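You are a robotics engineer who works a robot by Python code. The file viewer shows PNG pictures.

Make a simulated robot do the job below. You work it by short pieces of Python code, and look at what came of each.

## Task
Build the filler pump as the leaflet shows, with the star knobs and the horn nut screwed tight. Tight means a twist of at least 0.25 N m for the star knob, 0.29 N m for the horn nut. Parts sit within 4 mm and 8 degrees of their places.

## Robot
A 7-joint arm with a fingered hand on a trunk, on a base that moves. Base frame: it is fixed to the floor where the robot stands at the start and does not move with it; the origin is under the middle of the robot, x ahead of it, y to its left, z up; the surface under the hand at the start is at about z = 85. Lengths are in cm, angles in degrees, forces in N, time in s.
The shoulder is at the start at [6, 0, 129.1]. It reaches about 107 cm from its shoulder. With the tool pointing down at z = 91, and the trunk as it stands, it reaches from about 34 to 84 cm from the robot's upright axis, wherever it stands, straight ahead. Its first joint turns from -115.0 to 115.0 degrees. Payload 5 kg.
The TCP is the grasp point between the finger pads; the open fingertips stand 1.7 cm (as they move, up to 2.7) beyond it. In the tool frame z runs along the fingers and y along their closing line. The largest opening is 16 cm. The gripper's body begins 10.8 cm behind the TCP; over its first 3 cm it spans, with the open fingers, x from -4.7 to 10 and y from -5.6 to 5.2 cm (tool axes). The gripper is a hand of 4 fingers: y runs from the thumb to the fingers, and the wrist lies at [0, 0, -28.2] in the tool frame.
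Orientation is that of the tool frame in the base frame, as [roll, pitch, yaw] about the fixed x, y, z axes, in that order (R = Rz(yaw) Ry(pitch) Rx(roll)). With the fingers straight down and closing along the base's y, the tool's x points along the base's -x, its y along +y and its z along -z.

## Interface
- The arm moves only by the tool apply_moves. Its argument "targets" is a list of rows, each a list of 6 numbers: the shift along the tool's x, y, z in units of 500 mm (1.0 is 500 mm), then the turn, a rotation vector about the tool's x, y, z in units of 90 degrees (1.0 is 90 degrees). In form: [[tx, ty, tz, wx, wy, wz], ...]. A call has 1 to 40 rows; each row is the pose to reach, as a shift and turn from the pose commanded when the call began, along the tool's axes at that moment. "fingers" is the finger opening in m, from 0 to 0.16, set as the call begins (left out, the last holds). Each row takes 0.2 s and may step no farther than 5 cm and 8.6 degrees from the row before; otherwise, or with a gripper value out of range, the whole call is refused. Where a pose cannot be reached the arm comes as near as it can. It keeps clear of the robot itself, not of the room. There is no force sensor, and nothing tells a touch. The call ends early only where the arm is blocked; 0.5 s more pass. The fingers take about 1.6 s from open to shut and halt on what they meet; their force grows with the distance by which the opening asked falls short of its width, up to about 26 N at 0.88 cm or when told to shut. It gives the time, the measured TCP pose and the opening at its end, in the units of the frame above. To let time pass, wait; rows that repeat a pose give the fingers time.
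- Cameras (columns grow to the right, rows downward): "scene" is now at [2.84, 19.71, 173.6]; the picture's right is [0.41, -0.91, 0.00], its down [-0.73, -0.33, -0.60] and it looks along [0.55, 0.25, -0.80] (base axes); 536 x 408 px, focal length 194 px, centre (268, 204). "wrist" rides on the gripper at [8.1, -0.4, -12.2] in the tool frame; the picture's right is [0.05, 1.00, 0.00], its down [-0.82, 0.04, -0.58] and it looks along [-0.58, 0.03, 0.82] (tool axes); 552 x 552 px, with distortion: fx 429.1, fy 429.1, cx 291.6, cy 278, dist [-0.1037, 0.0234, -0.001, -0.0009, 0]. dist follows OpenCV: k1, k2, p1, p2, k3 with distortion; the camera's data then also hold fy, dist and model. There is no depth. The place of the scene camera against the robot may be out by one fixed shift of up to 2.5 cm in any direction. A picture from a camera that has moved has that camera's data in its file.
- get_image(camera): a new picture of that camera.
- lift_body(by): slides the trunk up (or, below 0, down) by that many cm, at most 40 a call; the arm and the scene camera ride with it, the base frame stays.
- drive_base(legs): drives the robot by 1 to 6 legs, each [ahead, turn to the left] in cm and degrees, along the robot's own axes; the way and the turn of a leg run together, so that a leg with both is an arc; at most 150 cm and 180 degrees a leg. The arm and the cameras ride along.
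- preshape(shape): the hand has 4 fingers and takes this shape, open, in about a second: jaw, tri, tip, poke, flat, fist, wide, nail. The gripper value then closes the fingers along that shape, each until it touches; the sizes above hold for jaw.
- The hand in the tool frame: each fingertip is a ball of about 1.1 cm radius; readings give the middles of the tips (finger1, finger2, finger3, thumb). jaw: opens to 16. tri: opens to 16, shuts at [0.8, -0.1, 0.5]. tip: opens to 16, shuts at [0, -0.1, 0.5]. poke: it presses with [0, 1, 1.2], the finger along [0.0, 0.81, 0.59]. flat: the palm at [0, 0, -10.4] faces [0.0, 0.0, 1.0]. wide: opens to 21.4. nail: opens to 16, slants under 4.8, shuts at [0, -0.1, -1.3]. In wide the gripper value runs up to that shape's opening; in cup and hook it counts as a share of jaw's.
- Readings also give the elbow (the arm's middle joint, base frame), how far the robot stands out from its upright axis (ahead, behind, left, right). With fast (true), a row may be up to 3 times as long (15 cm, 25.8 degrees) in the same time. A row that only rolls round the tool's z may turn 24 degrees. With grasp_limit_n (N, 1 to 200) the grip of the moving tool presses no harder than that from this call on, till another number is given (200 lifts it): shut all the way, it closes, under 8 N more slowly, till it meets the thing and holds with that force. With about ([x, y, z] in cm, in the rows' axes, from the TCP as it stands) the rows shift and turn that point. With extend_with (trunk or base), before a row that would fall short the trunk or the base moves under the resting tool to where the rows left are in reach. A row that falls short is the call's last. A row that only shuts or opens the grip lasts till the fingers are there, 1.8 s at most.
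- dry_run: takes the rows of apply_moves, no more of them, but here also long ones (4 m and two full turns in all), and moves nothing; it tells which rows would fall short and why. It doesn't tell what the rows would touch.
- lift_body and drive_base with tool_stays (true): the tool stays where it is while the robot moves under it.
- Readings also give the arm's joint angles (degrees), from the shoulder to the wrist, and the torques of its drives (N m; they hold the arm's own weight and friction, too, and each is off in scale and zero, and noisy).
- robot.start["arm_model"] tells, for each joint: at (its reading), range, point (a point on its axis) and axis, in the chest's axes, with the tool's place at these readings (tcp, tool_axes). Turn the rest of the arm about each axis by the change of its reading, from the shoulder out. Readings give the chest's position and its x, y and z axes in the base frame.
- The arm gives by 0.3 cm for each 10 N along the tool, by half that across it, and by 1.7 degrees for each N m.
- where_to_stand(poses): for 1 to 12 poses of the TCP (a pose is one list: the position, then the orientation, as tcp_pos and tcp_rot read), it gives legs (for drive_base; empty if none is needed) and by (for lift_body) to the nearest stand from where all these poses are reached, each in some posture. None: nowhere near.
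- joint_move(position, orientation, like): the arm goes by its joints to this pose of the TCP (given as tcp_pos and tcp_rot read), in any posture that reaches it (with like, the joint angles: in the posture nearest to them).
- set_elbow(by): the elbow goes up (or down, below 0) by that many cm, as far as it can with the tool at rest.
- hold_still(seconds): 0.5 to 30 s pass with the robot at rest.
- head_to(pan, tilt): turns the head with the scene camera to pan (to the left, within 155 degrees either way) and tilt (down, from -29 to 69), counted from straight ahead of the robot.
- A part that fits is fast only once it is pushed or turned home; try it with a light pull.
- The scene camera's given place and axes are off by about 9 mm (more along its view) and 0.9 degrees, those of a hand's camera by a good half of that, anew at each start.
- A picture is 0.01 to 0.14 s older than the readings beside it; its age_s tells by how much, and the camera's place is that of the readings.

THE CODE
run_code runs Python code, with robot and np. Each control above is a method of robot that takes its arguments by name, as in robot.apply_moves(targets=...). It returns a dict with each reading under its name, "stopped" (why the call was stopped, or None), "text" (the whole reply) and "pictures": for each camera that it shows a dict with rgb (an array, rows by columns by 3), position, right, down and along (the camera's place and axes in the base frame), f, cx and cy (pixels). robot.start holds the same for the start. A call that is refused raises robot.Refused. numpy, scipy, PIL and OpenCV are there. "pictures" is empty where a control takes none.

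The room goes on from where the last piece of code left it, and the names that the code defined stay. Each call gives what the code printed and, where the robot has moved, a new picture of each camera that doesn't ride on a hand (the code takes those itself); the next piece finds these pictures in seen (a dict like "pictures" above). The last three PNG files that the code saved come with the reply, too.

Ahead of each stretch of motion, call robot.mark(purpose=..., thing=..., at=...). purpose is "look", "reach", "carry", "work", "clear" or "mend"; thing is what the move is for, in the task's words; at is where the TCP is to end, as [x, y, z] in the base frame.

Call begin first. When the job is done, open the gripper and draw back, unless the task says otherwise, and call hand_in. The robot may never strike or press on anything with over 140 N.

Request:
begin()

```text
The code runs in /workdir/runs/start0.
time: 0.0
tcp_pos: [39.97, 46.09, 119.42]
tcp_rot: [180.0, 0.0, -179.9]
gripper_width: 16.0
shape: jaw
fingertips: [[3.02, 9.07, 0.73], [0.03, 9.02, 0.71], [-2.93, 9.01, 0.71], [-0.04, -9.23, 0.37]]
joint angles: [-28.8, 29.7, 33.7, 91.0, -39.1, 76.3, -44.8]
joint torques: [0.55, -23.13, 3.83, -11.63, 0.17, -0.1, 0.0]
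elbow: [24.37, 12.53, 161.03]
trunk travel left (down, up): [-90.0, 9.0]
robot x, y, heading: [0.13, -0.1, -0.1]
stands out: [46.8, 30.2, 56.4, 34.5]
chest position: [-0.02, 0.06, 129.14]
chest axes: [[1.0, 0.0, 0.0], [0.0, 1.0, -0.0002], [0.0, 0.0002, 1.0]]
head pan, tilt: [24.4, 52.9]
at 0 s; pictures: scene
```

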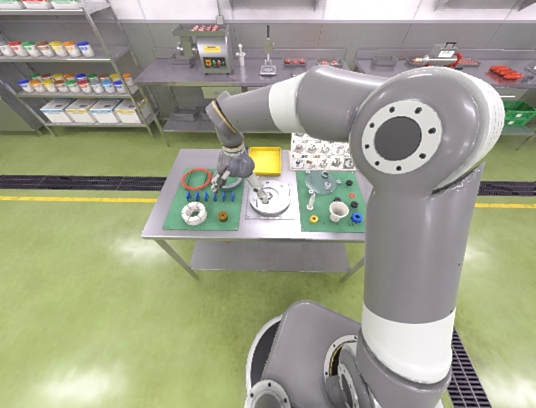

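```python
import numpy as np, cv2
from PIL import Image
print(robot.start.keys())
for k,v in robot.start.items():
    if k not in('pictures',): print(k, v)
r=robot.get_image(camera="scene")
print(r['text'])
p=r['pictures']['scene']
print({k:v for k,v in p.items() if k!='rgb'})
im=Image.fromarray(p['rgb'])
im.crop((130,110,400,260)).resize((1620,900),Image.LANCZOS).save('s.png')
r=robot.get_image(camera="wrist")
p=r['pictures']['wrist']
print({k:v for k,v in p.items() if k!='rgb'})
Image.fromarray(p['rgb']).resize((1104,1104),Image.LANCZOS).save('w.png')
```

```text
dict_keys(['stopped', 'text', 'time', 'tcp_pos', 'tcp_rot', 'gripper_width', 'shape', 'fingertips', 'joint angles', 'joint torques', 'elbow', 'trunk travel left (down, up)', 'robot x, y, heading', 'stands out', 'chest position', 'chest axes', 'head pan, tilt', 'pictures', 'arm_model'])
stopped None
text time: 0.0
tcp_pos: [39.97, 46.09, 119.42]
tcp_rot: [180.0, 0.0, -179.9]
gripper_width: 16.0
shape: jaw
fingertips: [[3.02, 9.07, 0.73], [0.03, 9.02, 0.71], [-2.93, 9.01, 0.71], [-0.04, -9.23, 0.37]]
joint angles: [-28.8, 29.7, 33.7, 91.0, -39.1, 76.3, -44.8]
joint torques: [0.55, -23.13, 3.83, -11.63, 0.17, -0.1, 0.0]
elbow: [24.37, 12.53, 161.03]
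trunk travel left (down, up): [-90.0, 9.0]
robot x, y, heading: [0.13, -0.1, -0.1]
stands out: [46.8, 30.2, 56.4, 34.5]
chest position: [-0.02, 0.06, 129.14]
chest axes: [[1.0, 0.0, 0.0], [0.0, 1.0, -0.0002], [0.0, 0.0002, 1.0]]
head pan, tilt: [24.4, 52.9]
time 0.0
tcp_pos [39.97, 46.09, 119.42]
tcp_rot [180.0, 0.0, -179.9]
gripper_width 16.0
shape jaw
fingertips [[3.02, 9.07, 0.73], [0.03, 9.02, 0.71], [-2.93, 9.01, 0.71], [-0.04, -9.23, 0.37]]
joint angles [-28.8, 29.7, 33.7, 91.0, -39.1, 76.3, -44.8]
joint torques [0.55, -23.13, 3.83, -11.63, 0.17, -0.1, 0.0]
elbow [24.37, 12.53, 161.03]
trunk travel left (down, up) [-90.0, 9.0]
robot x, y, heading [0.13, -0.1, -0.1]
stands out [46.8, 30.2, 56.4, 34.5]
chest position [-0.02, 0.06, 129.14]
chest axes [[1.0, 0.0, 0.0], [0.0, 1.0, -0.0002], [0.0, 0.0002, 1.0]]
head pan, tilt [24.4, 52.9]
arm_model {'at': [-28.78, 29.68, 33.71, 91.04, -39.14, 76.27, -44.78], 'range': [[-112.0, 112.0], [-18.0, 155.0], [-147.0, 147.0], [2.0, 147.0], [-164.0, 164.0], [-164.0, 164.0], [-172.0, 172.0]], 'point': [[6.0, -0.03, -9.99], [5.99, -0.03, 0.01], [11.03, 2.74, 10.09], [24.23, 12.49, 31.99], [30.48, 23.93, 30.02], [40.06, 46.12, 18.59], [40.06, 46.12, 11.59]], 'axis': [[0.0, 0.0002, -1.0], [-0.4814, 0.8765, 0.0002], [0.434, 0.2382, 0.8689], [-0.8231, 0.4969, 0.2749], [0.3583, 0.83, -0.4275], [-0.6144, 0.6104, -0.4999], [0.0002, 0.0007, -1.0]], 'slides': [False, False, False, False, False, False, False], 'tcp': [40.07, 46.14, -9.58], 'tool_axes': [[-1.0, 0.0003, -0.0002], [0.0002, 1.0, 0.0007], [0.0002, 0.0007, -1.0]]}
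taken
{'position': array([  2.84,  19.71, 173.6 ]), 'right': array([ 4.137e-01, -9.104e-01,  2.000e-04]), 'down': array([-0.7258, -0.33  , -0.6035]), 'along': array([ 0.5495,  0.2496, -0.7973]), 'f': 194.2, 'cx': 268.0, 'cy': 204.0, 'age_s': 0.083}
{'position': array([ 32.09,  45.87, 131.6 ]), 'right': array([-0.0519,  0.9987,  0.001 ]), 'down': array([0.8156, 0.0418, 0.577 ]), 'along': array([ 0.5762,  0.0308, -0.8167]), 'f': 429.1, 'cx': 291.6, 'cy': 278.0, 'fy': 429.1, 'dist': array([-0.1037,  0.0234, -0.001 , -0.0009,  0.    ]), 'model': 'radial', 'age_s': 0.088}
at 0 s; pictures: s.png, w.png
```

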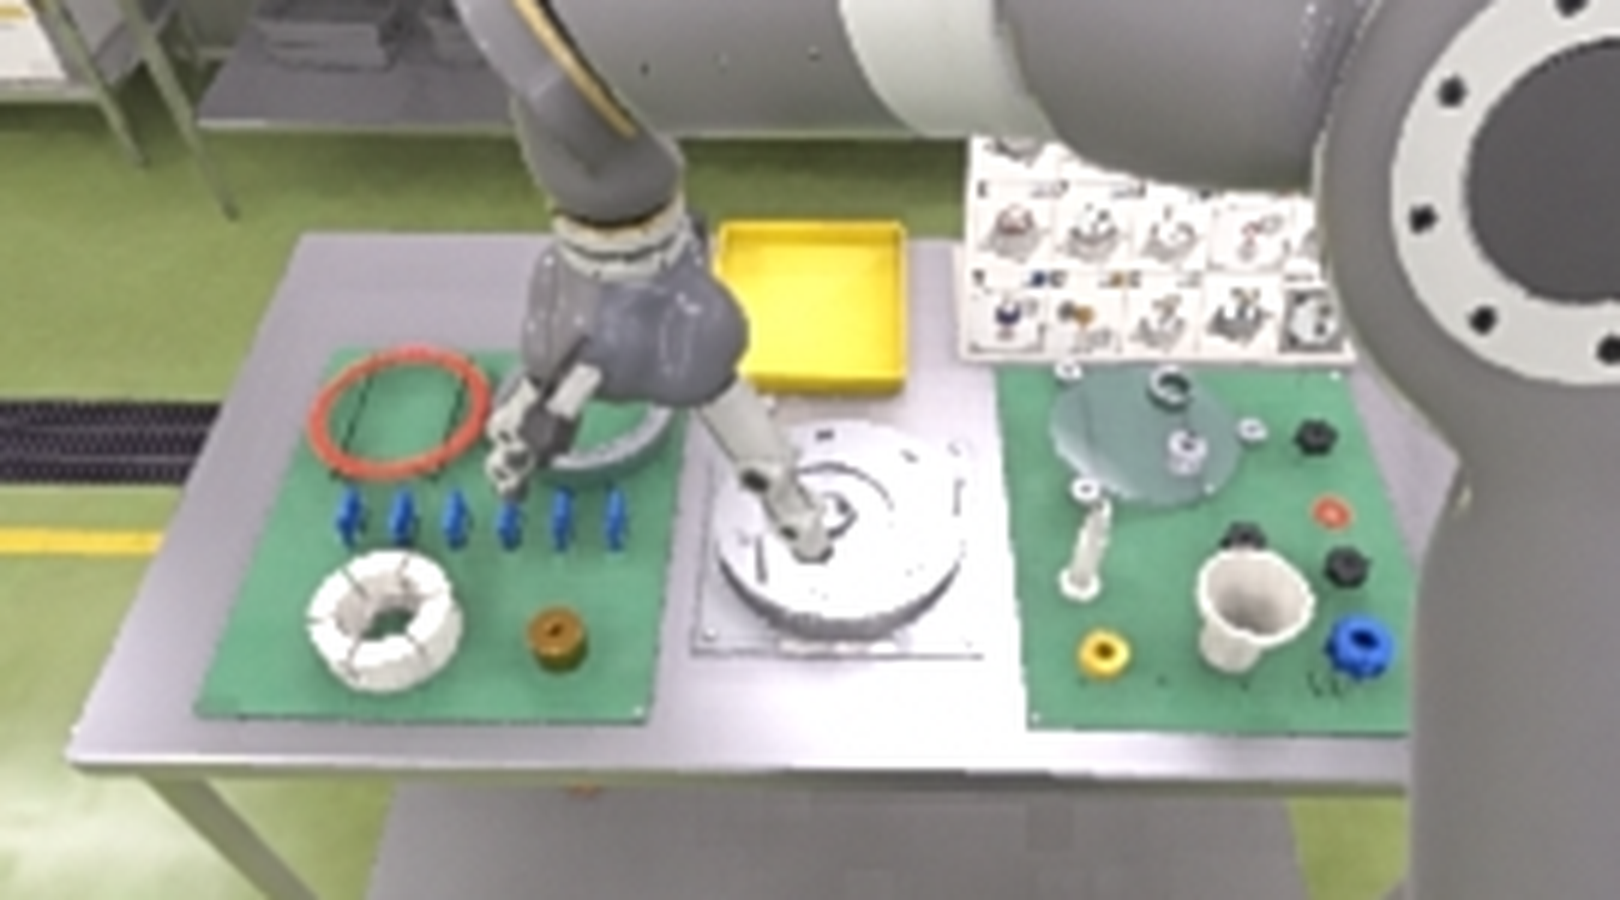

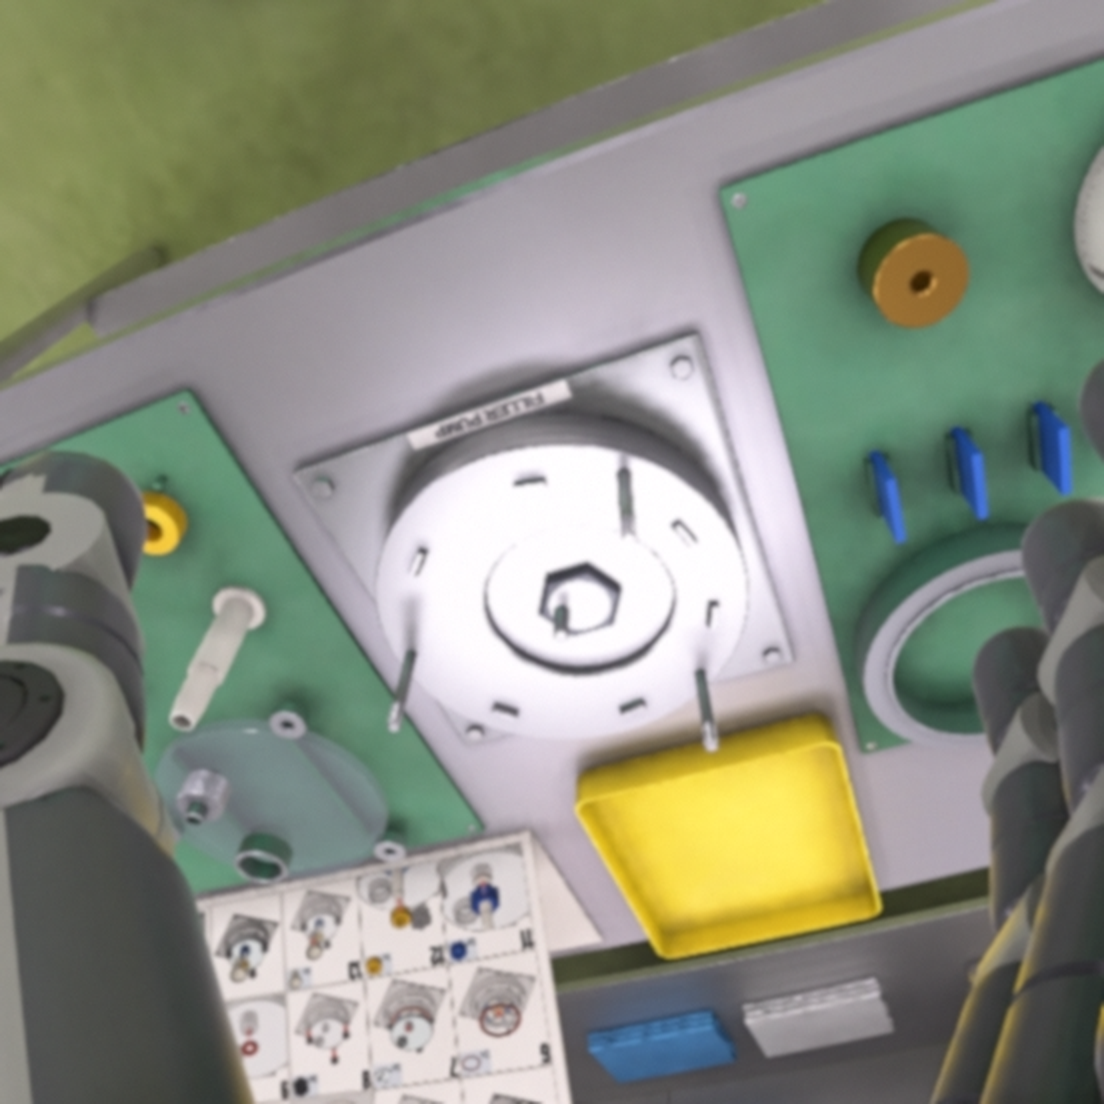

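```python
helpers = r'''
import numpy as np, cv2, pickle
from PIL import Image, ImageDraw
from scipy.spatial.transform import Rotation as Rot
np.set_printoptions(precision=2,suppress=True,linewidth=160)
def rpy(r): return Rot.from_euler('xyz',r,degrees=True).as_matrix()
def torpy(R): return Rot.from_matrix(R).as_euler('xyz',degrees=True)
def Rz(a): return Rot.from_euler('z',a,degrees=True).as_matrix()
def Ry(a): return Rot.from_euler('y',a,degrees=True).as_matrix()
def Rx(a): return Rot.from_euler('x',a,degrees=True).as_matrix()
def Kof(p): return np.array([[p['f'],0,p['cx']],[0,p.get('fy',p['f']),p['cy']],[0,0,1.]])
def Cof(p): return np.array([p['right'],p['down'],p['along']]).T
def ray(p,uv):
    uv=np.array(uv,float).reshape(-1,1,2)
    d=np.array(p.get('dist',np.zeros(5)),float)
    n=cv2.undistortPointsIter(uv,Kof(p),d,None,None,(3,50,1e-9)).reshape(-1,2)
    v=np.c_[n,np.ones(len(n))]@Cof(p).T
    return v/np.linalg.norm(v,axis=1,keepdims=True)
def onz(p,uv,z):
    v=ray(p,uv); o=np.array(p['position'])
    return np.squeeze(o+v*((z-o[2])/v[:,2])[:,None])
def proj(p,P):
    P=np.array(P,float).reshape(-1,3)
    c=(P-np.array(p['position']))@Cof(p)
    d=np.array(p.get('dist',np.zeros(5)),float)
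    return np.squeeze(cv2.projectPoints(c,np.zeros(3),np.zeros(3),Kof(p),d)[0])
def tri(obs):
    A=np.zeros((3,3));b=np.zeros(3)
    for p,uv in obs:
        v=ray(p,uv)[0];M=np.eye(3)-np.outer(v,v);A+=M;b+=M@np.array(p['position'])
    X=np.linalg.solve(A,b)
    return X,[np.round(proj(p,X)-np.array(uv),1) for p,uv in obs]
'''
open('h1.py','w').write(helpers); exec(helpers)
S0=robot.get_image(camera="scene")['pictures']['scene']
W0=robot.get_image(camera="wrist")['pictures']['wrist']
def sc(u,v): return (130+u/6-0.42,110+v/6-0.42)
def wc(u,v): return (u/2-.25,v/2-.25)
for n,a,b in [('matL near right screw',(638,712),(739,201)),('matR near left screw',(1036,717),(183,408)),('brass top',(556,630),(921,281)),('yellow nut',(1104,650),(155,527)),('lid boss',(1170,385),(263,863)),('leaflet lower left',(962,358),(527,833)),('tray far right',(902,226),(661,955))]:
    print(n,tri([(S0,sc(*a)),(W0,wc(*b))]))
for n,a in [('table nl',(70,765)),('table nr',(1410,775)),('table fl',(303,235)),('leaf ll',(962,358)),('leaf lr',(1350,360)),('pump',(835,560)),('gasket',(400,415)),('rotor',(385,640)),('hopper',(1235,655)),('blue',(1360,660))]:
    print(n,onz(S0,sc(*a),85))
```

```text
matL near right screw (array([40.6 , 53.93, 89.75]), [array([ 0.7, -0.2]), array([ 3.1, -2.4])])
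matR near left screw (array([54.02, 24.29, 88.21]), [array([-0.4,  0.6]), array([-0.6,  3. ])])
brass top (array([42.63, 62.09, 93.87]), [array([1., 0.]), array([ 5.4, -1.8])])
yellow nut (array([62.21, 20.96, 88.68]), [array([-0.4,  1. ]), array([-0.3,  4.6])])
lid boss (array([92.95, 23.51, 91.53]), [array([0.1, 1.6]), array([1.6, 5.6])])
leaflet lower left (array([91.87, 44.7 , 88.08]), [array([0.2, 1.3]), array([2.2, 4.6])])
tray far right (array([108.15,  57.91,  89.55]), [array([0.8, 1.4]), array([4. , 4.4])])
table nl [18.18 97.23 85.  ]
table nr [64.05 -5.96 85.  ]
table fl [ 83.37 126.71  85.  ]
leaf ll [96.17 46.18 85.  ]
leaf lr [113.56   7.16  85.  ]
pump [64.79 47.38 85.  ]
gasket [63.36 97.22 85.  ]
rotor [39.49 80.89 85.  ]
hopper [69.89 10.1  85.  ]
blue [74.01 -0.26 85.  ]
at 0 s; pictures: none, as the robot has not moved
```

```python
for n,a in [('leaf ll',(527,833)),('leaf low',(215,897)),('matL corner',(721,188)),('matL edge',(1100,60)),('matL far',(862,755)),('matR corner',(190,389)),('matR far',(484,829)),('table edge',(95,335)),('table edge2',(1050,5)),('plate',(698,333)),('plate',(296,468)),('plate',(795,660)),('plate',(465,745))]:
    P=onz(W0,wc(*a),85); print(n,P, (Rz(-24)@P))
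P0=onz(W0,wc(527,833),85); v=Rz(24)[:,1]
d=ray(W0,wc(572,1100))[0];o=W0['position']
P1=o+d*((P0-o)@v/(d@v)); print(P1,Rz(-24)@(P1-P0))
d=ray(S0,sc(970,137))[0];o=S0['position']
Q0=onz(S0,sc(962,358),85)
P1=o+d*((Q0-o)@v/(d@v)); print(P1,Rz(-24)@(P1-Q0))
Image.fromarray(S0['rgb']).crop((120,200,480,408)).resize((1440,832),Image.LANCZOS).save('s.png')
Image.fromarray(W0['rgb'][::-1,::-1]).crop((250,0,470,160)).resize((1320,960),Image.LANCZOS).save('w.png')
```

```text
leaf ll [94.78 44.22 85.  ] [104.57   1.85  85.  ]
leaf low [107.24  14.02  85.  ] [103.67 -30.82  85.  ]
matL corner [41.25 53.53 85.  ] [59.46 32.13 85.  ]
matL edge [33.56 71.69 85.  ] [59.82 51.84 85.  ]
matL far [83.54 71.24 85.  ] [105.29  31.1   85.  ]
matR corner [53.96 23.54 85.  ] [58.87 -0.45 85.  ]
matR far [94.44 40.47 85.  ] [102.73  -1.44  85.  ]
table edge [50.72 18.48 85.  ] [53.85 -3.74 85.  ]
table edge2 [31.47 68.35 85.  ] [56.55 49.64 85.  ]
plate [49.18 53.29 85.  ] [66.6  28.68 85.  ]
plate [59.12 29.28 85.  ] [65.92  2.7  85.  ]
plate [73.47 63.6  85.  ] [92.98 28.22 85.  ]
plate [83.75 39.17 85.  ] [92.44  1.73 85.  ]
[105.04  48.79 103.19] [11.22 -0.   18.19]
[108.63  51.73 103.43] [13.64  0.   18.43]
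at 0 s; pictures: s.png, w.png
```

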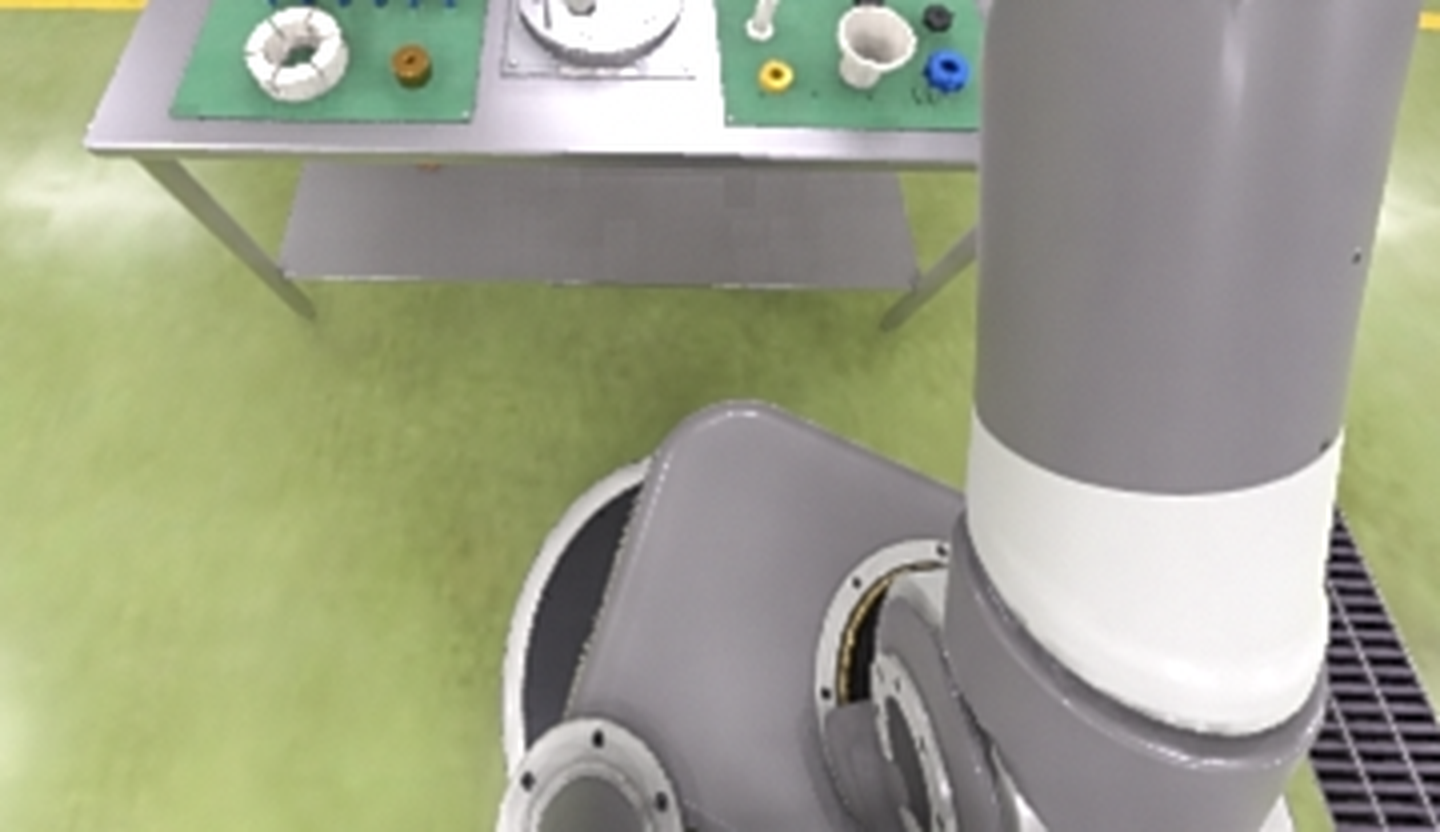

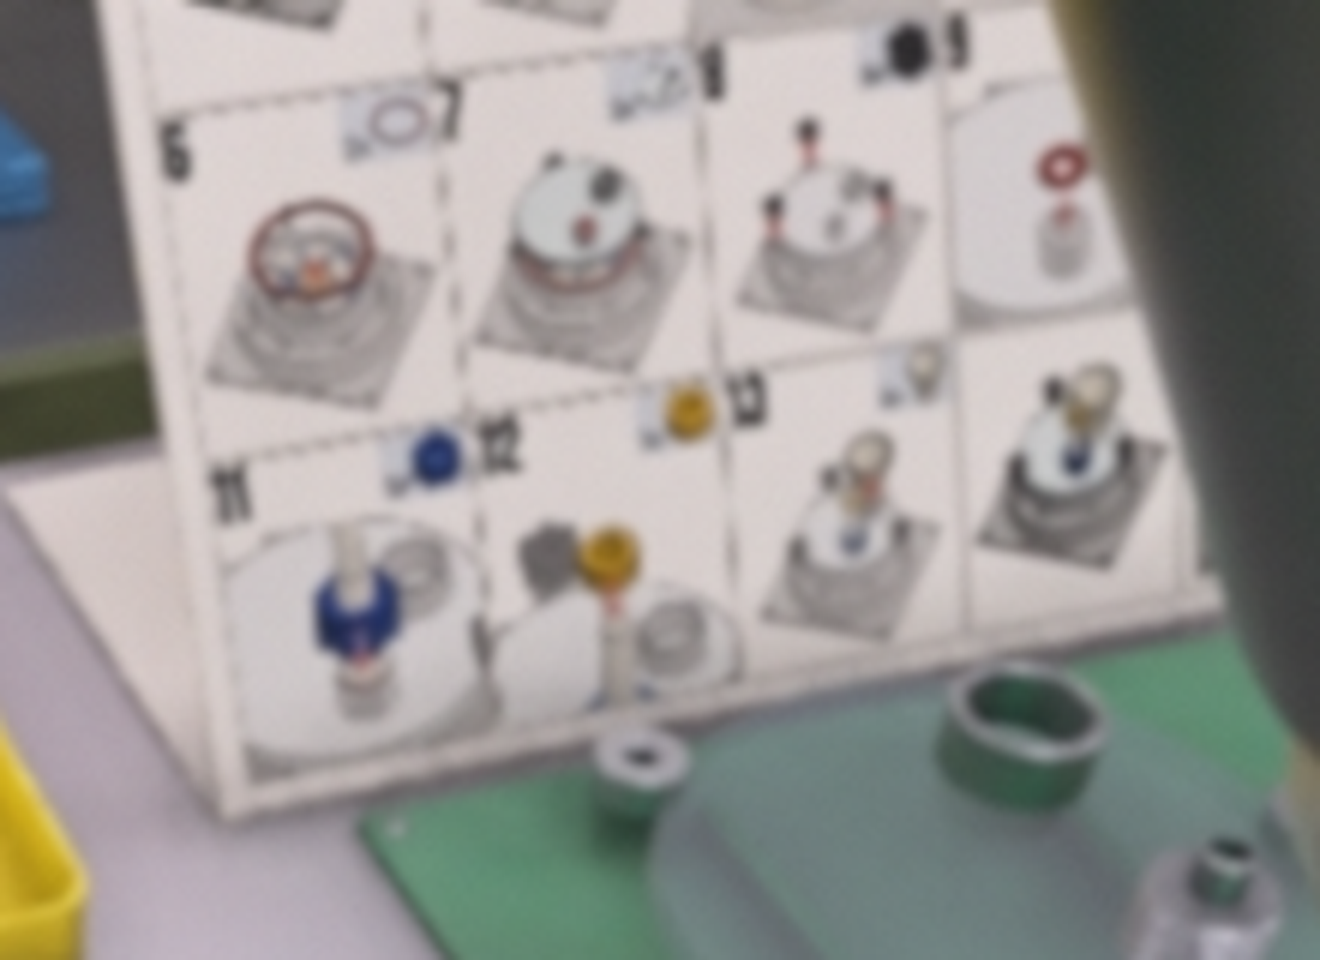

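```python
ref=[((648,722),(721,188)),((1030,728),(190,389)),((962,358),(527,833)),((997,368),(484,829)),((693,655),(698,333)),((982,657),(296,468))]
D=[onz(W0,wc(*b),85)-onz(S0,sc(*a),85) for a,b in ref]; print(np.array(D))
off=np.mean(D,0); TY=22.8
def T(P): return Rz(-TY)@P
for n,a,z in [('gasket',(400,413),86.5),('ring',(600,412),89),('rotor',(385,607),89),('brass',(556,630),88),('vane1',(350,520),87),('vane6',(614,520),87),('hopper',(1255,595),95),('blue',(1360,645),88),('yellow',(1104,650),87),('horn',(1080,587),86),('k1',(1315,437),87),('k2',(1346,566),87),('k3',(1243,537),87),('red',(1331,513),86),('lid',(1148,432),87),('pump',(838,520),90),('table nl',(70,765),85),('table nr',(1410,772),85)]:
    print(n,T(onz(S0,sc(*a),z)+off))
for n,a,z in [('footL',(310,318),0),('footR',(885,330),0),('shelfL',(280,277),20),('shelfR',(918,288),20),('base',(505,680),25),('base',(640,462),25),('base',(560,520),25),('chest',(745,402),119)]:
    P=onz(S0,(120+a[0]/4,200+a[1]/4),z);print(n,T(P),np.hypot(*P[:2]))
```

```text
[[-0.74 -1.32  0.  ]
 [-1.15 -1.    0.  ]
 [-1.39 -1.96  0.  ]
 [-1.83 -1.66  0.  ]
 [-0.48 -1.31  0.  ]
 [-1.13 -1.51  0.  ]]
gasket [93.32 63.42 86.5 ]
ring [91.61 41.86 89.  ]
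rotor [67.04 57.36 89.  ]
brass [65.69 42.08 88.  ]
vane1 [78.46 64.35 87.  ]
vane6 [79.19 38.98 87.  ]
hopper [ 66.18 -17.49  95.  ]
blue [ 66.14 -28.65  88.  ]
yellow [65.63 -6.42 87.  ]
horn [73.22 -5.23 86.  ]
k1 [ 92.13 -30.8   87.  ]
k2 [ 75.63 -30.03  87.  ]
k3 [ 78.83 -21.07  87.  ]
red [ 82.9  -30.65  86.  ]
lid [ 92.34 -13.9   87.  ]
pump [77.35 17.42 90.  ]
table nl [52.84 81.67 85.  ]
table nr [ 55.43 -31.3   85.  ]
footL [57.87 79.5   0.  ] 98.33096602425839
footR [ 58.93 -44.48   0.  ] 73.83191081030907
shelfL [60.02 80.18 20.  ] 100.15389525648602
shelfR [ 61.46 -45.43  20.  ] 76.4302720191696
base [ 1.07 29.46 25.  ] 29.478260066606566
base [29.42  9.56 25.  ] 30.930691312905154
base [20.88 22.5  25.  ] 30.697401540517696
chest [ 20.85   7.56 119.  ] 22.17831400054357
at 0 s; pictures: none, as the robot has not moved
```

```python
helpers2 = r'''
from scipy.spatial.transform import Slerp
import os
TY=22.8
RT=Rz(TY)
DOWN=np.diag([-1.,1,-1])
def B(u,v=None,z=None):
    return RT@(np.array(u,float) if v is None else np.array([u,v,z],float))
def T(P): return np.array(P)@RT
def RD(yaw=0,tilt=0,roll=0):
    "table-frame yaw; tilt>0: fingers point ahead (away from the camera side)"
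    return RT@Rz(yaw)@Ry(-tilt)@Rx(roll)@DOWN
class St: pass
if 'st' not in globals():
    st=St(); st.p=np.array(robot.start['tcp_pos'],float); st.R=rpy(robot.start['tcp_rot']); st.last=robot.start; PICS={}
def sync(r=None):
    r=r or st.last
    st.p=np.array(r['tcp_pos'],float); st.R=rpy(r['tcp_rot'])
def rep(r):
    st.last=r
    p=np.array(r['tcp_pos']);R=rpy(r['tcp_rot'])
    e=Rot.from_matrix(RT.T@R@st.R.T@RT).as_rotvec(degrees=True)
    print('t=%.1f'%r['time'],'T',T(p),'err',T(p-st.p),'rot err',e,'w',r['gripper_width'],'stop',r['stopped'])
    print('   q',np.array(r['joint angles']),'tau',np.array(r['joint torques']))
    return r
def rows_of(poses):
    return [list(st.R.T@(p-st.p)/50)+list(Rot.from_matrix(st.R.T@R).as_rotvec(degrees=True)/90) for p,R in poses]
def path(wps,v=4.0,w=7.5,blend=3.0,ease=True,wz=20.,p0=None,R0=None):
    P=[st.p if p0 is None else p0]+[np.array(a,float) for a,b in wps]; Rs=[st.R if R0 is None else R0]
    for a,b in wps: Rs.append(Rs[-1] if b is None else b)
    L=[0]
    for i in range(len(wps)):
        rv=Rot.from_matrix(Rs[i].T@Rs[i+1]).as_rotvec(degrees=True)
        L.append(L[-1]+max(np.linalg.norm(P[i+1]-P[i])/v,np.linalg.norm(rv)/w,1e-3))
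    L=np.array(L);P=np.array(P); sl=Slerp(L,Rot.from_matrix(np.array(Rs)))
    n=int(np.ceil(L[-1]+(1.5 if ease else 0)-1e-6)); n=max(n,1)
    sp=np.ones(n)
    if ease and n>=4: sp[0]=sp[-1]=0.45; sp[1]=sp[-2]=0.8
    s=np.cumsum(sp)/sp.sum()*L[-1]
    out=[]
    for x in s:
        h=min(blend/v,x,L[-1]-x); xs=np.clip(np.linspace(x-h,x+h,9),0,L[-1])
        p=np.array([np.interp(xs,L,P[:,k]).mean() for k in range(3)])
        out.append((p,sl(xs).mean().as_matrix()))
    return out
def run(poses,fingers=None,quiet=False,**kw):
    while poses:
        ch,poses=poses[:40],poses[40:]
        if fingers is not None: kw['fingers']=fingers/100.
        r=robot.apply_moves(targets=rows_of(ch),**kw)
        st.p,st.R=ch[-1]
        if not quiet or r['stopped']: rep(r)
        st.last=r
        if r['stopped']:
            print(r['text']); sync(r); return r
    return r
def go(wps,fingers=None,v=4.0,w=7.5,blend=3.0,ease=True,**kw):
    return run(path(wps,v,w,blend,ease),fingers,**kw)
def grip(f,n=1,**kw): return run([(st.p,st.R)]*n,f,**kw)
def dry(wps,**kw):
    r=robot.dry_run(targets=rows_of(path(wps)[:40]),**kw); print(r['text'])
def mark(purpose,thing,at): robot.mark(purpose=purpose,thing=thing,at=[round(float(x),1) for x in at])
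def snap(name,cam='wrist',n=6):
    ims=[]
    for i in range(n):
        p=robot.get_image(camera=cam)['pictures'][cam]; ims.append(p['rgb'].astype(np.float32))
    p=dict(p); p['rgb']=np.clip(np.mean(ims[1:] if n>2 else ims,0)+.5,0,255).astype(np.uint8)
    p['tcp']=np.array(st.last['tcp_pos']);p['R']=rpy(st.last['tcp_rot']);p['tips']=np.array(st.last['fingertips']);p['cam']=cam
    PICS[name]=p; pickle.dump(p,open('pic_%s.pkl'%name,'wb')); return p
def show(p,fn='w.png',box=None,s=2,flip=False,pts=None,lines=None,grid=0,sharp=0,gam=1):
    if isinstance(p,str): p=PICS[p]
    im=p['rgb']; H,W=im.shape[:2]
    if sharp:
        f=im.astype(np.float32); im=np.clip(f+sharp*(f-cv2.GaussianBlur(f,(0,0),1.3)),0,255).astype(np.uint8)
    if gam!=1: im=(255*(im/255.)**gam).astype(np.uint8)
    box=box or (0,0,W,H); box=[int(b) for b in box]
    I=Image.fromarray(im).crop(box); I=I.resize((int(I.width*s),int(I.height*s)),Image.BICUBIC); d=ImageDraw.Draw(I)
    tf=lambda q:((q[0]-box[0]+.5)*s-.5,(q[1]-box[1]+.5)*s-.5)
    if grid:
        for x in range((box[0]//grid+1)*grid,box[2],grid):
            X=tf((x,0))[0]; d.line([(X,0),(X,8)],fill=(255,0,255)); d.text((X+2,8),str(x),fill=(255,0,255))
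            for y in range((box[1]//grid+1)*grid,box[3],grid):
                Y=tf((0,y))[1]; d.ellipse([X-1,Y-1,X+1,Y+1],fill=(255,0,255))
        for y in range((box[1]//grid+1)*grid,box[3],grid):
            Y=tf((0,y))[1]; d.line([(0,Y),(8,Y)],fill=(255,0,255)); d.text((10,Y-5),str(y),fill=(255,0,255))
    if pts is not None:
        for q in np.array(pts).reshape(-1,2):
            x,y=tf(q); d.line([(x-5,y),(x+5,y)],fill=(255,0,0)); d.line([(x,y-5),(x,y+5)],fill=(255,0,0))
    for l in (lines or []): d.line([tf(q) for q in l],fill=(255,0,0))
    if flip: I=I.rotate(180)
    if fn: I.save(fn)
    return I
'''
open('h2.py','w').write(helpers2); exec(helpers2)
snap('w0'); snap('s0','scene')
tgt=B(76,8,119.4)
mark('look','leaflet',tgt)
go([(tgt,RD(0))])
snap('w1'); show('w1',flip=True)
```

```text
t=2.3 T [ 76.05   8.02 119.2 ] err [ 0.05  0.02 -0.2 ] rot err [ 0.1 -0.1 -0.3] w 16.0 stop None
   q [ -18.9   51.6   27.6   52.1  -50.6   96.3 -101.1] tau [  0.46 -32.29   3.32 -11.95   0.03   0.08   0.04]
at 2 s; pictures: scene, w.png
```

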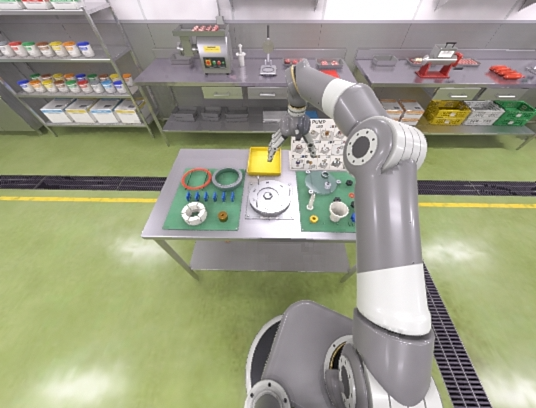

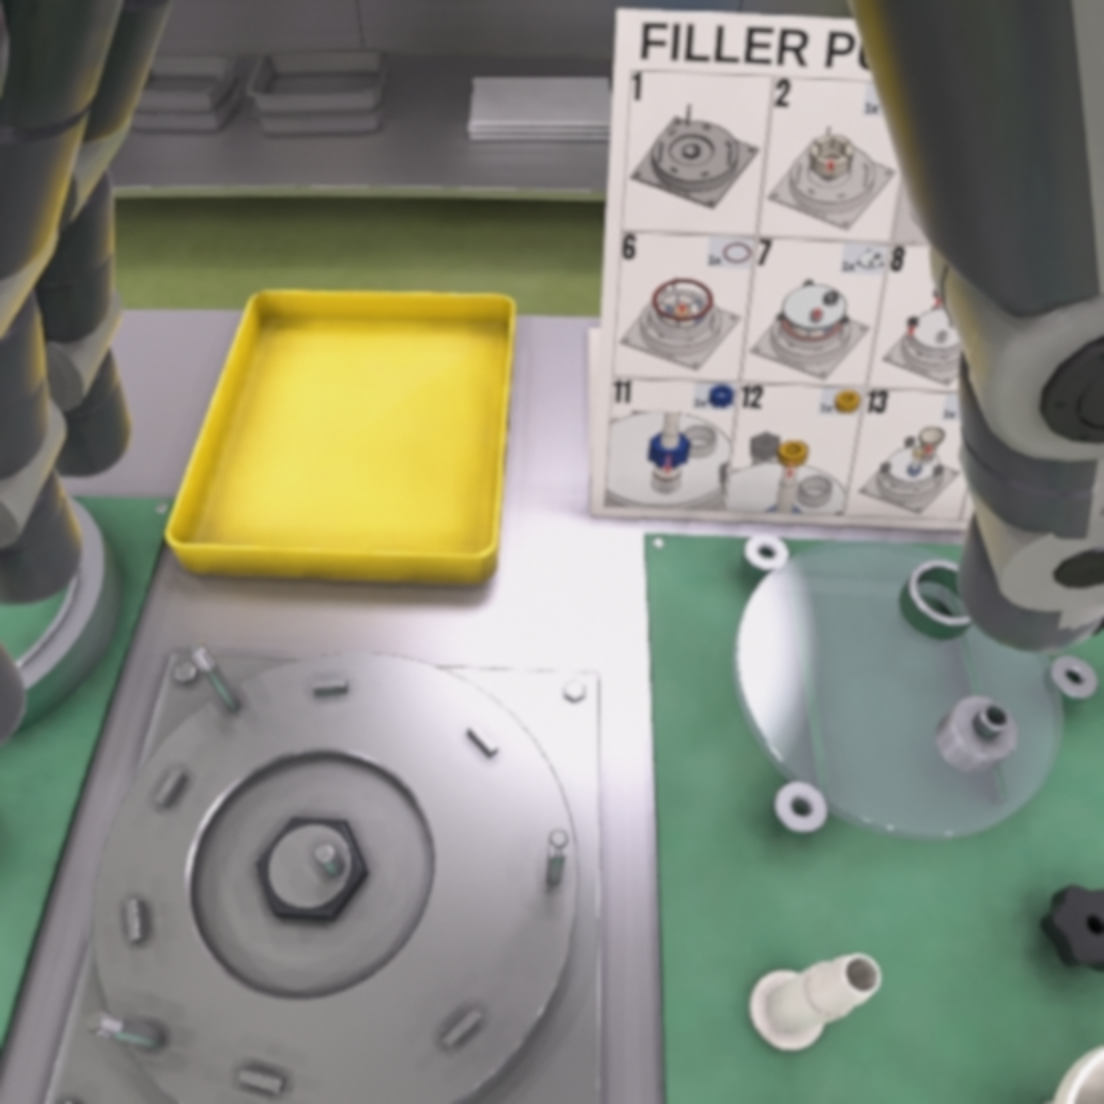

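```python
snap('s1','scene')
def arc(a,t,h):
    t=np.radians(t);h=np.radians(h)
    c=np.sinc(t/2/np.pi); return c*np.array([np.cos(h+t/2),np.sin(h+t/2)])*a
x,y,h=st.last['robot x, y, heading']; print(x,y,h)
goal=B(24,20,0)[:2]-[x,y]
# turn, then one arc
t1=76;t2=-26
A=np.c_[arc(1,t1,h),arc(1,t2,h+t1)];a=np.linalg.solve(A,goal);print(a)
mark('look','leaflet',st.p)
r=robot.drive_base(legs=[[a[0],t1],[a[1],t2],[0,TY+5-t1-t2]],tool_stays=True)
print(r['text']); rep(r); sync(r); print(T([*r['robot x, y, heading'][:2],0]))
snap('w2'); show('w2',flip=True)
```

```text
0.13 -0.1 -0.1
[-0.   31.54]
time: 23.6
tcp_pos: [66.93, 36.5, 119.46]
tcp_rot: [-179.9, -0.1, -157.6]
gripper_width: 16.0
shape: jaw
fingertips: [[2.97, 8.96, 0.64], [-0.04, 9.02, 0.59], [-2.96, 8.95, 0.59], [-0.04, -9.23, 0.37]]
joint angles: [49.0, 16.0, 31.9, 109.4, -28.5, 67.4, -115.4]
joint torques: [0.03, -17.2, 1.6, -10.9, 0.09, -0.02, -0.01]
elbow: [32.97, 27.8, 165.46]
trunk travel left (down, up): [-90.1, 8.9]
robot x, y, heading: [13.73, 28.44, 28.2]
stands out: [57.3, 30.2, 34.5, 34.5]
chest position: [13.84, 28.15, 129.17]
chest axes: [[0.883, 0.4694, 0.0], [-0.4694, 0.883, -0.0001], [-0.0001, 0.0001, 1.0]]
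head pan, tilt: [24.4, 52.9]
t=23.6 T [ 75.84   7.71 119.46] err [-0.16 -0.29  0.06] rot err [-0.1  0.1 -0.4] w 16.0 stop None
   q [  49.    16.    31.9  109.4  -28.5   67.4 -115.4] tau [  0.03 -17.2    1.6  -10.9    0.09  -0.02  -0.01]
[23.68 20.9   0.  ]
at 24 s; pictures: scene, w.png
```

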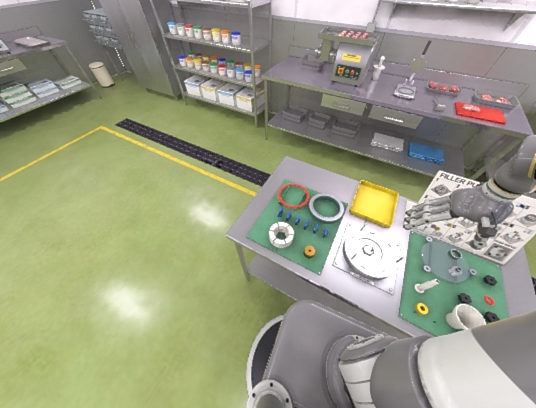

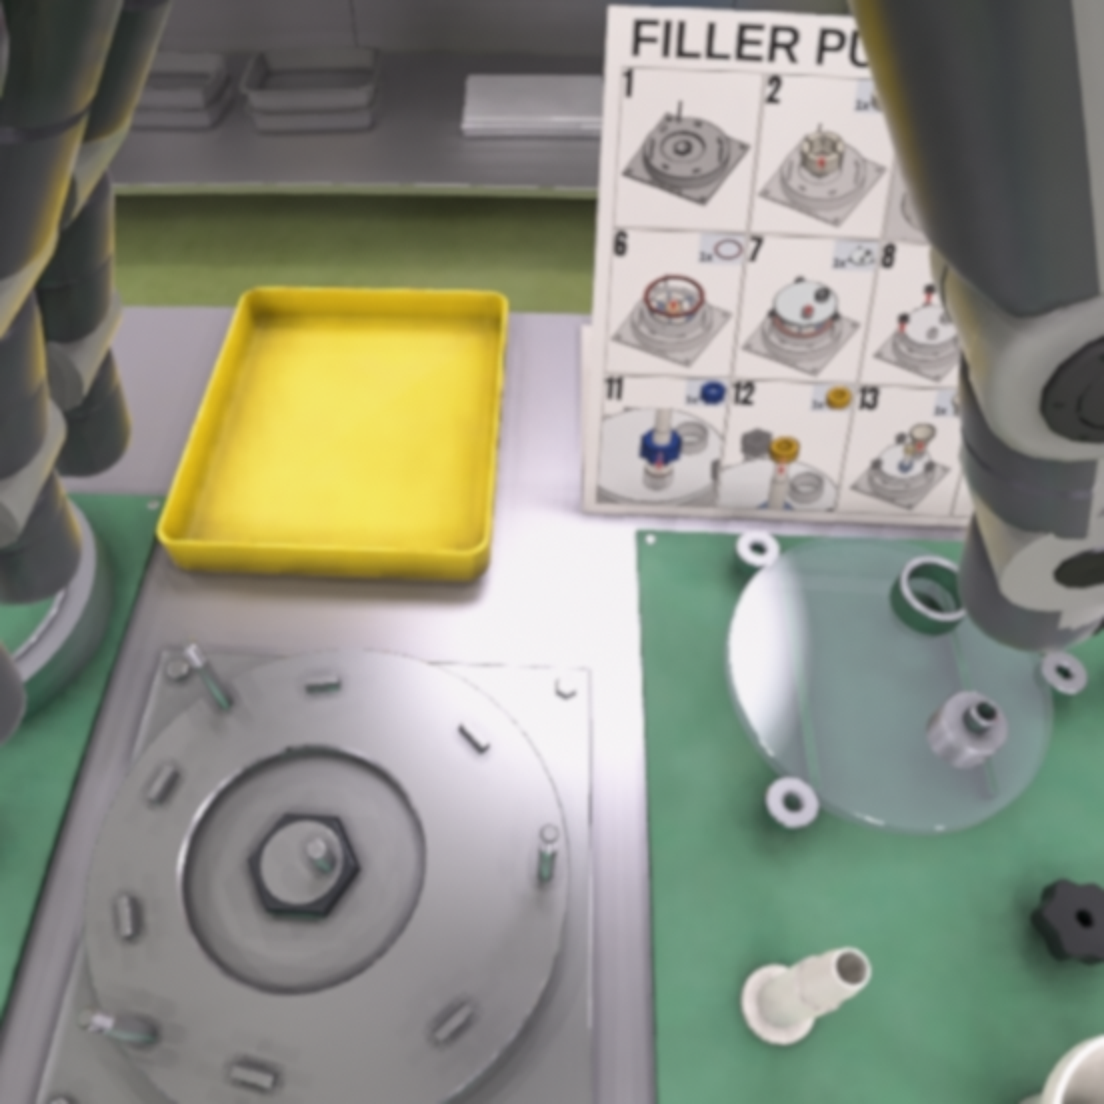

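```python
CAMP=np.array([8.1,-0.4,-12.2]);CAMA=np.array([-0.576,0.03,0.817])
def lookat(P,R,d): return P-R@(CAMP+d*CAMA)
R1=RD(-3,20); p1=lookat(B(111,-10,96.5),R1,24); print(T(p1))
R2=RD(-22,20); p2=lookat(B(111,-29,96.5),R2,25); print(T(p2))
dry([(p1,R1),(p2,R2)])
mark('look','leaflet',p1)
go([(p1,R1)])
snap('L1',n=12); show('L1',flip=True,s=2.6,sharp=1.0)
```

```text
[103.08  -9.91 101.5 ]
[102.77 -26.05 102.07]
every row is in reach
fingertips at the last pose, as now bent (base frame): [[102.2, 24.8, 100.4], [105.0, 24.8, 101.4], [107.8, 24.9, 102.4], [105.2, 6.6, 101.6]]
t=26.3 T [103.19  -9.82 101.29] err [ 0.1   0.08 -0.21] rot err [0.19 0.09 0.27] w 16.0 stop None
   q [  43.6   62.3   25.3   62.1  -32.9   47.9 -115.8] tau [  0.55 -32.8    5.61 -11.06   0.28  -0.62   0.05]
at 26 s; pictures: scene, w.png
```

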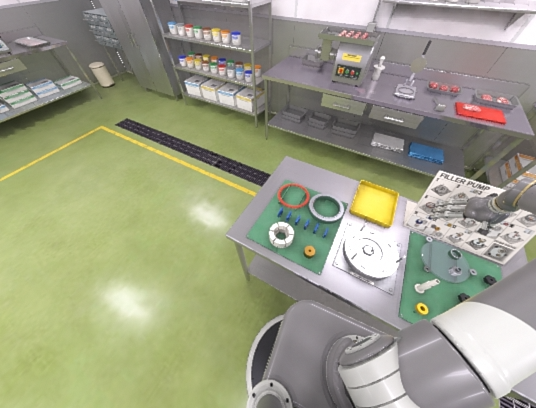

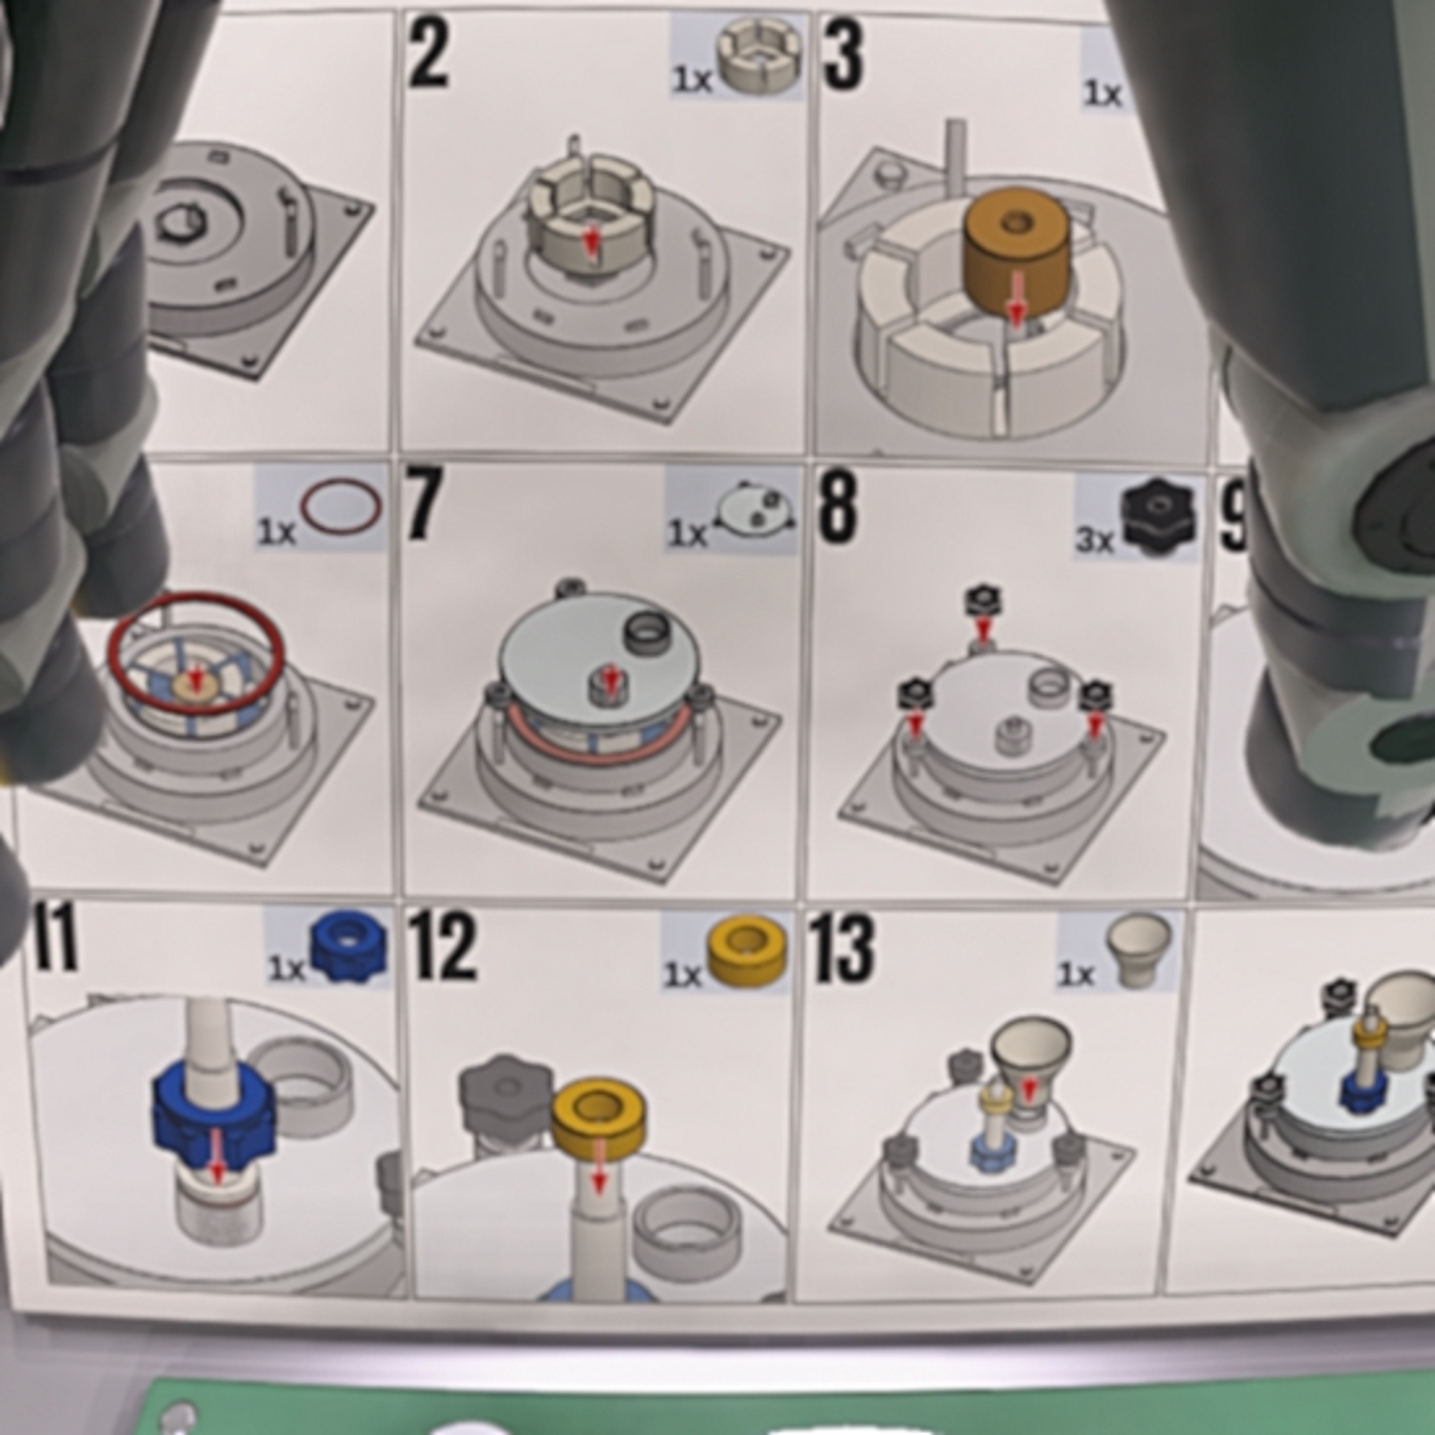

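```python
mark('look','leaflet',p2)
go([(p2,R2)])
snap('L2',n=12); show('L2',flip=True,s=2.6,sharp=1.0)
```

```text
t=27.9 T [102.78 -26.   101.79] err [ 0.01  0.05 -0.28] rot err [ 0.31 -0.23  0.44] w 16.0 stop None
   q [  44.2   76.7   19.    29.1  -33.3   65.6 -117.4] tau [  0.23 -36.54   2.34 -12.25   0.09  -0.48   0.14]
at 28 s; pictures: scene, w.png
```

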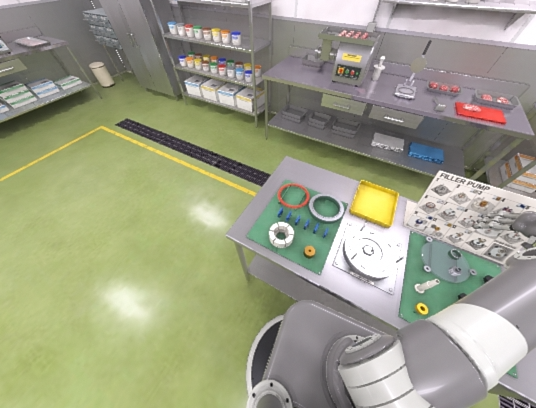

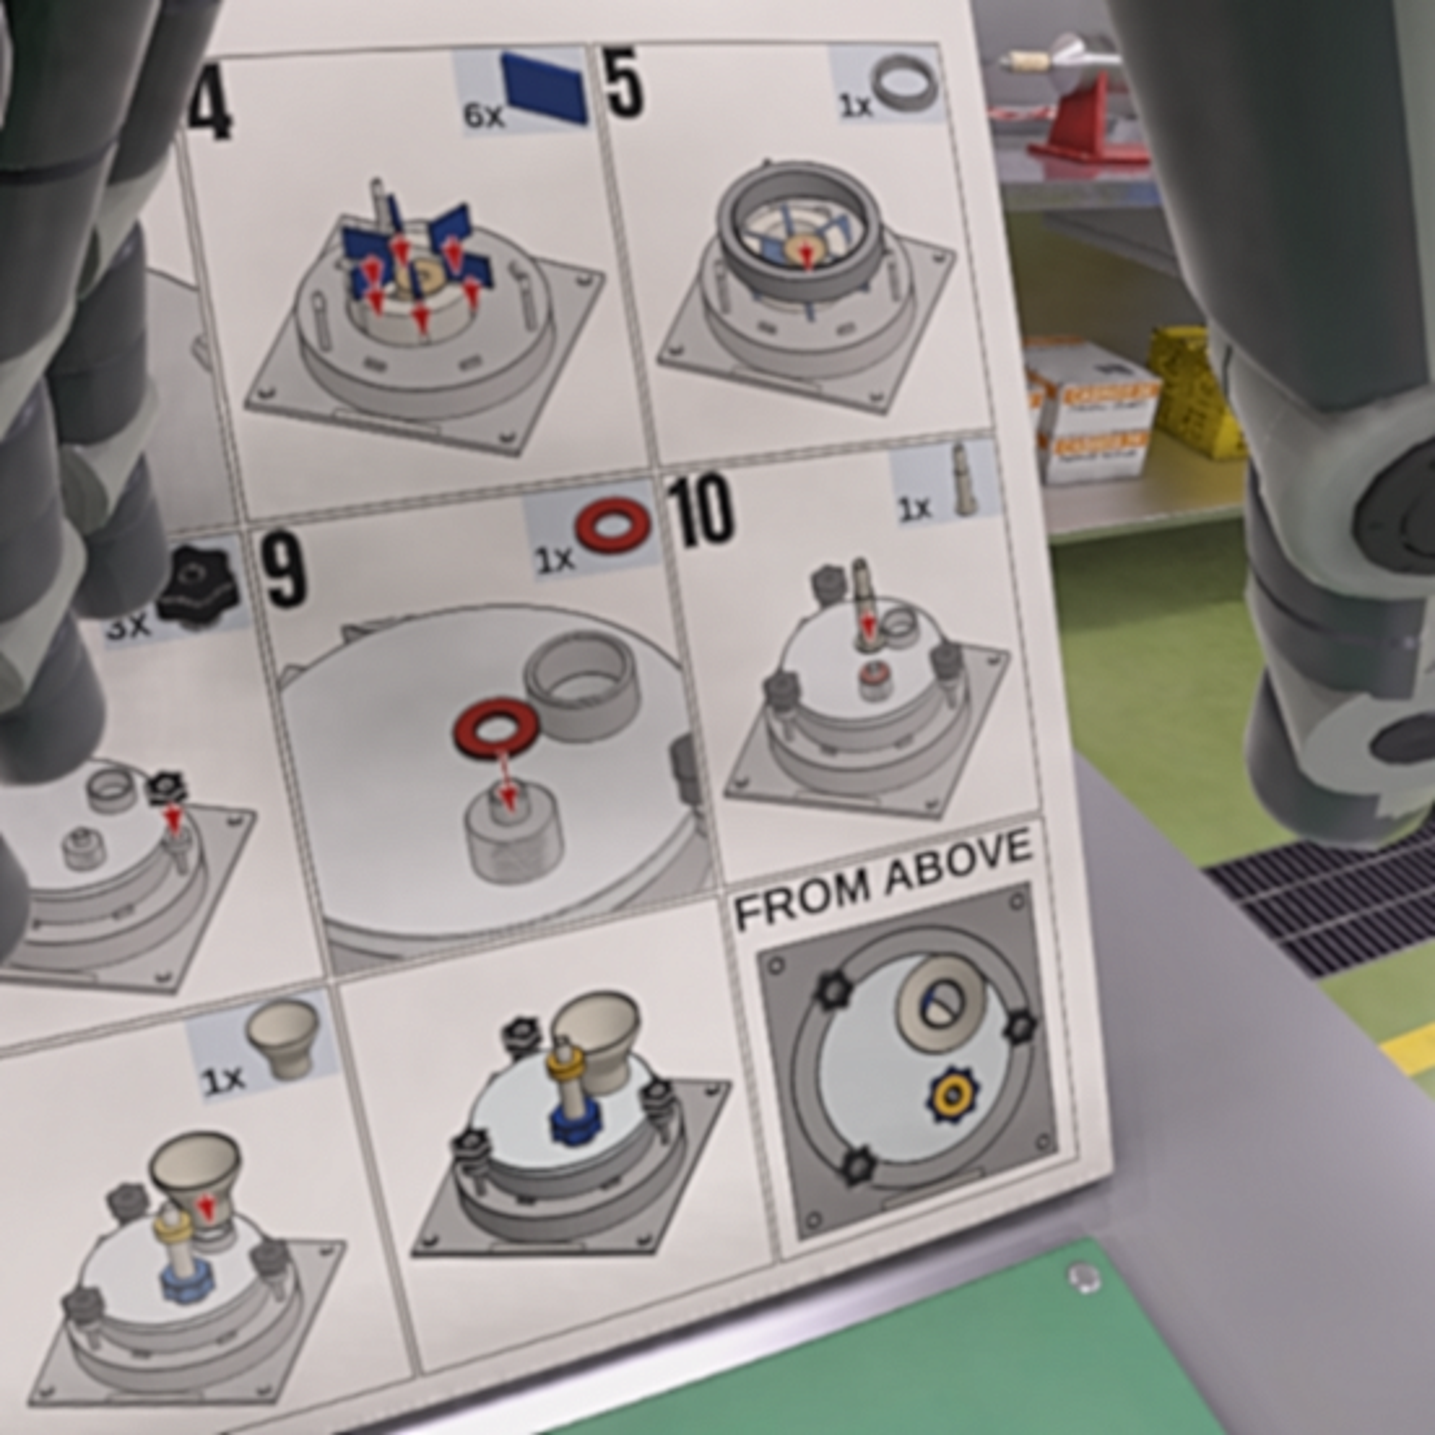

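```python
def fb(x0,y0,x1,y1,s=2.6): return (552-x1/s,552-y1/s,552-x0/s,552-y0/s)
show('L1','a.png',fb(400,0,1230,460),s=5,flip=True,sharp=1.5)
show('L2','b.png',fb(180,40,1000,500),s=5,flip=True,sharp=1.5)
show('L2','c.png',fb(380,820,1110,1290),s=5.5,flip=True,sharp=1.5)
```

```text
at 28 s; pictures: a.png, b.png, c.png
```

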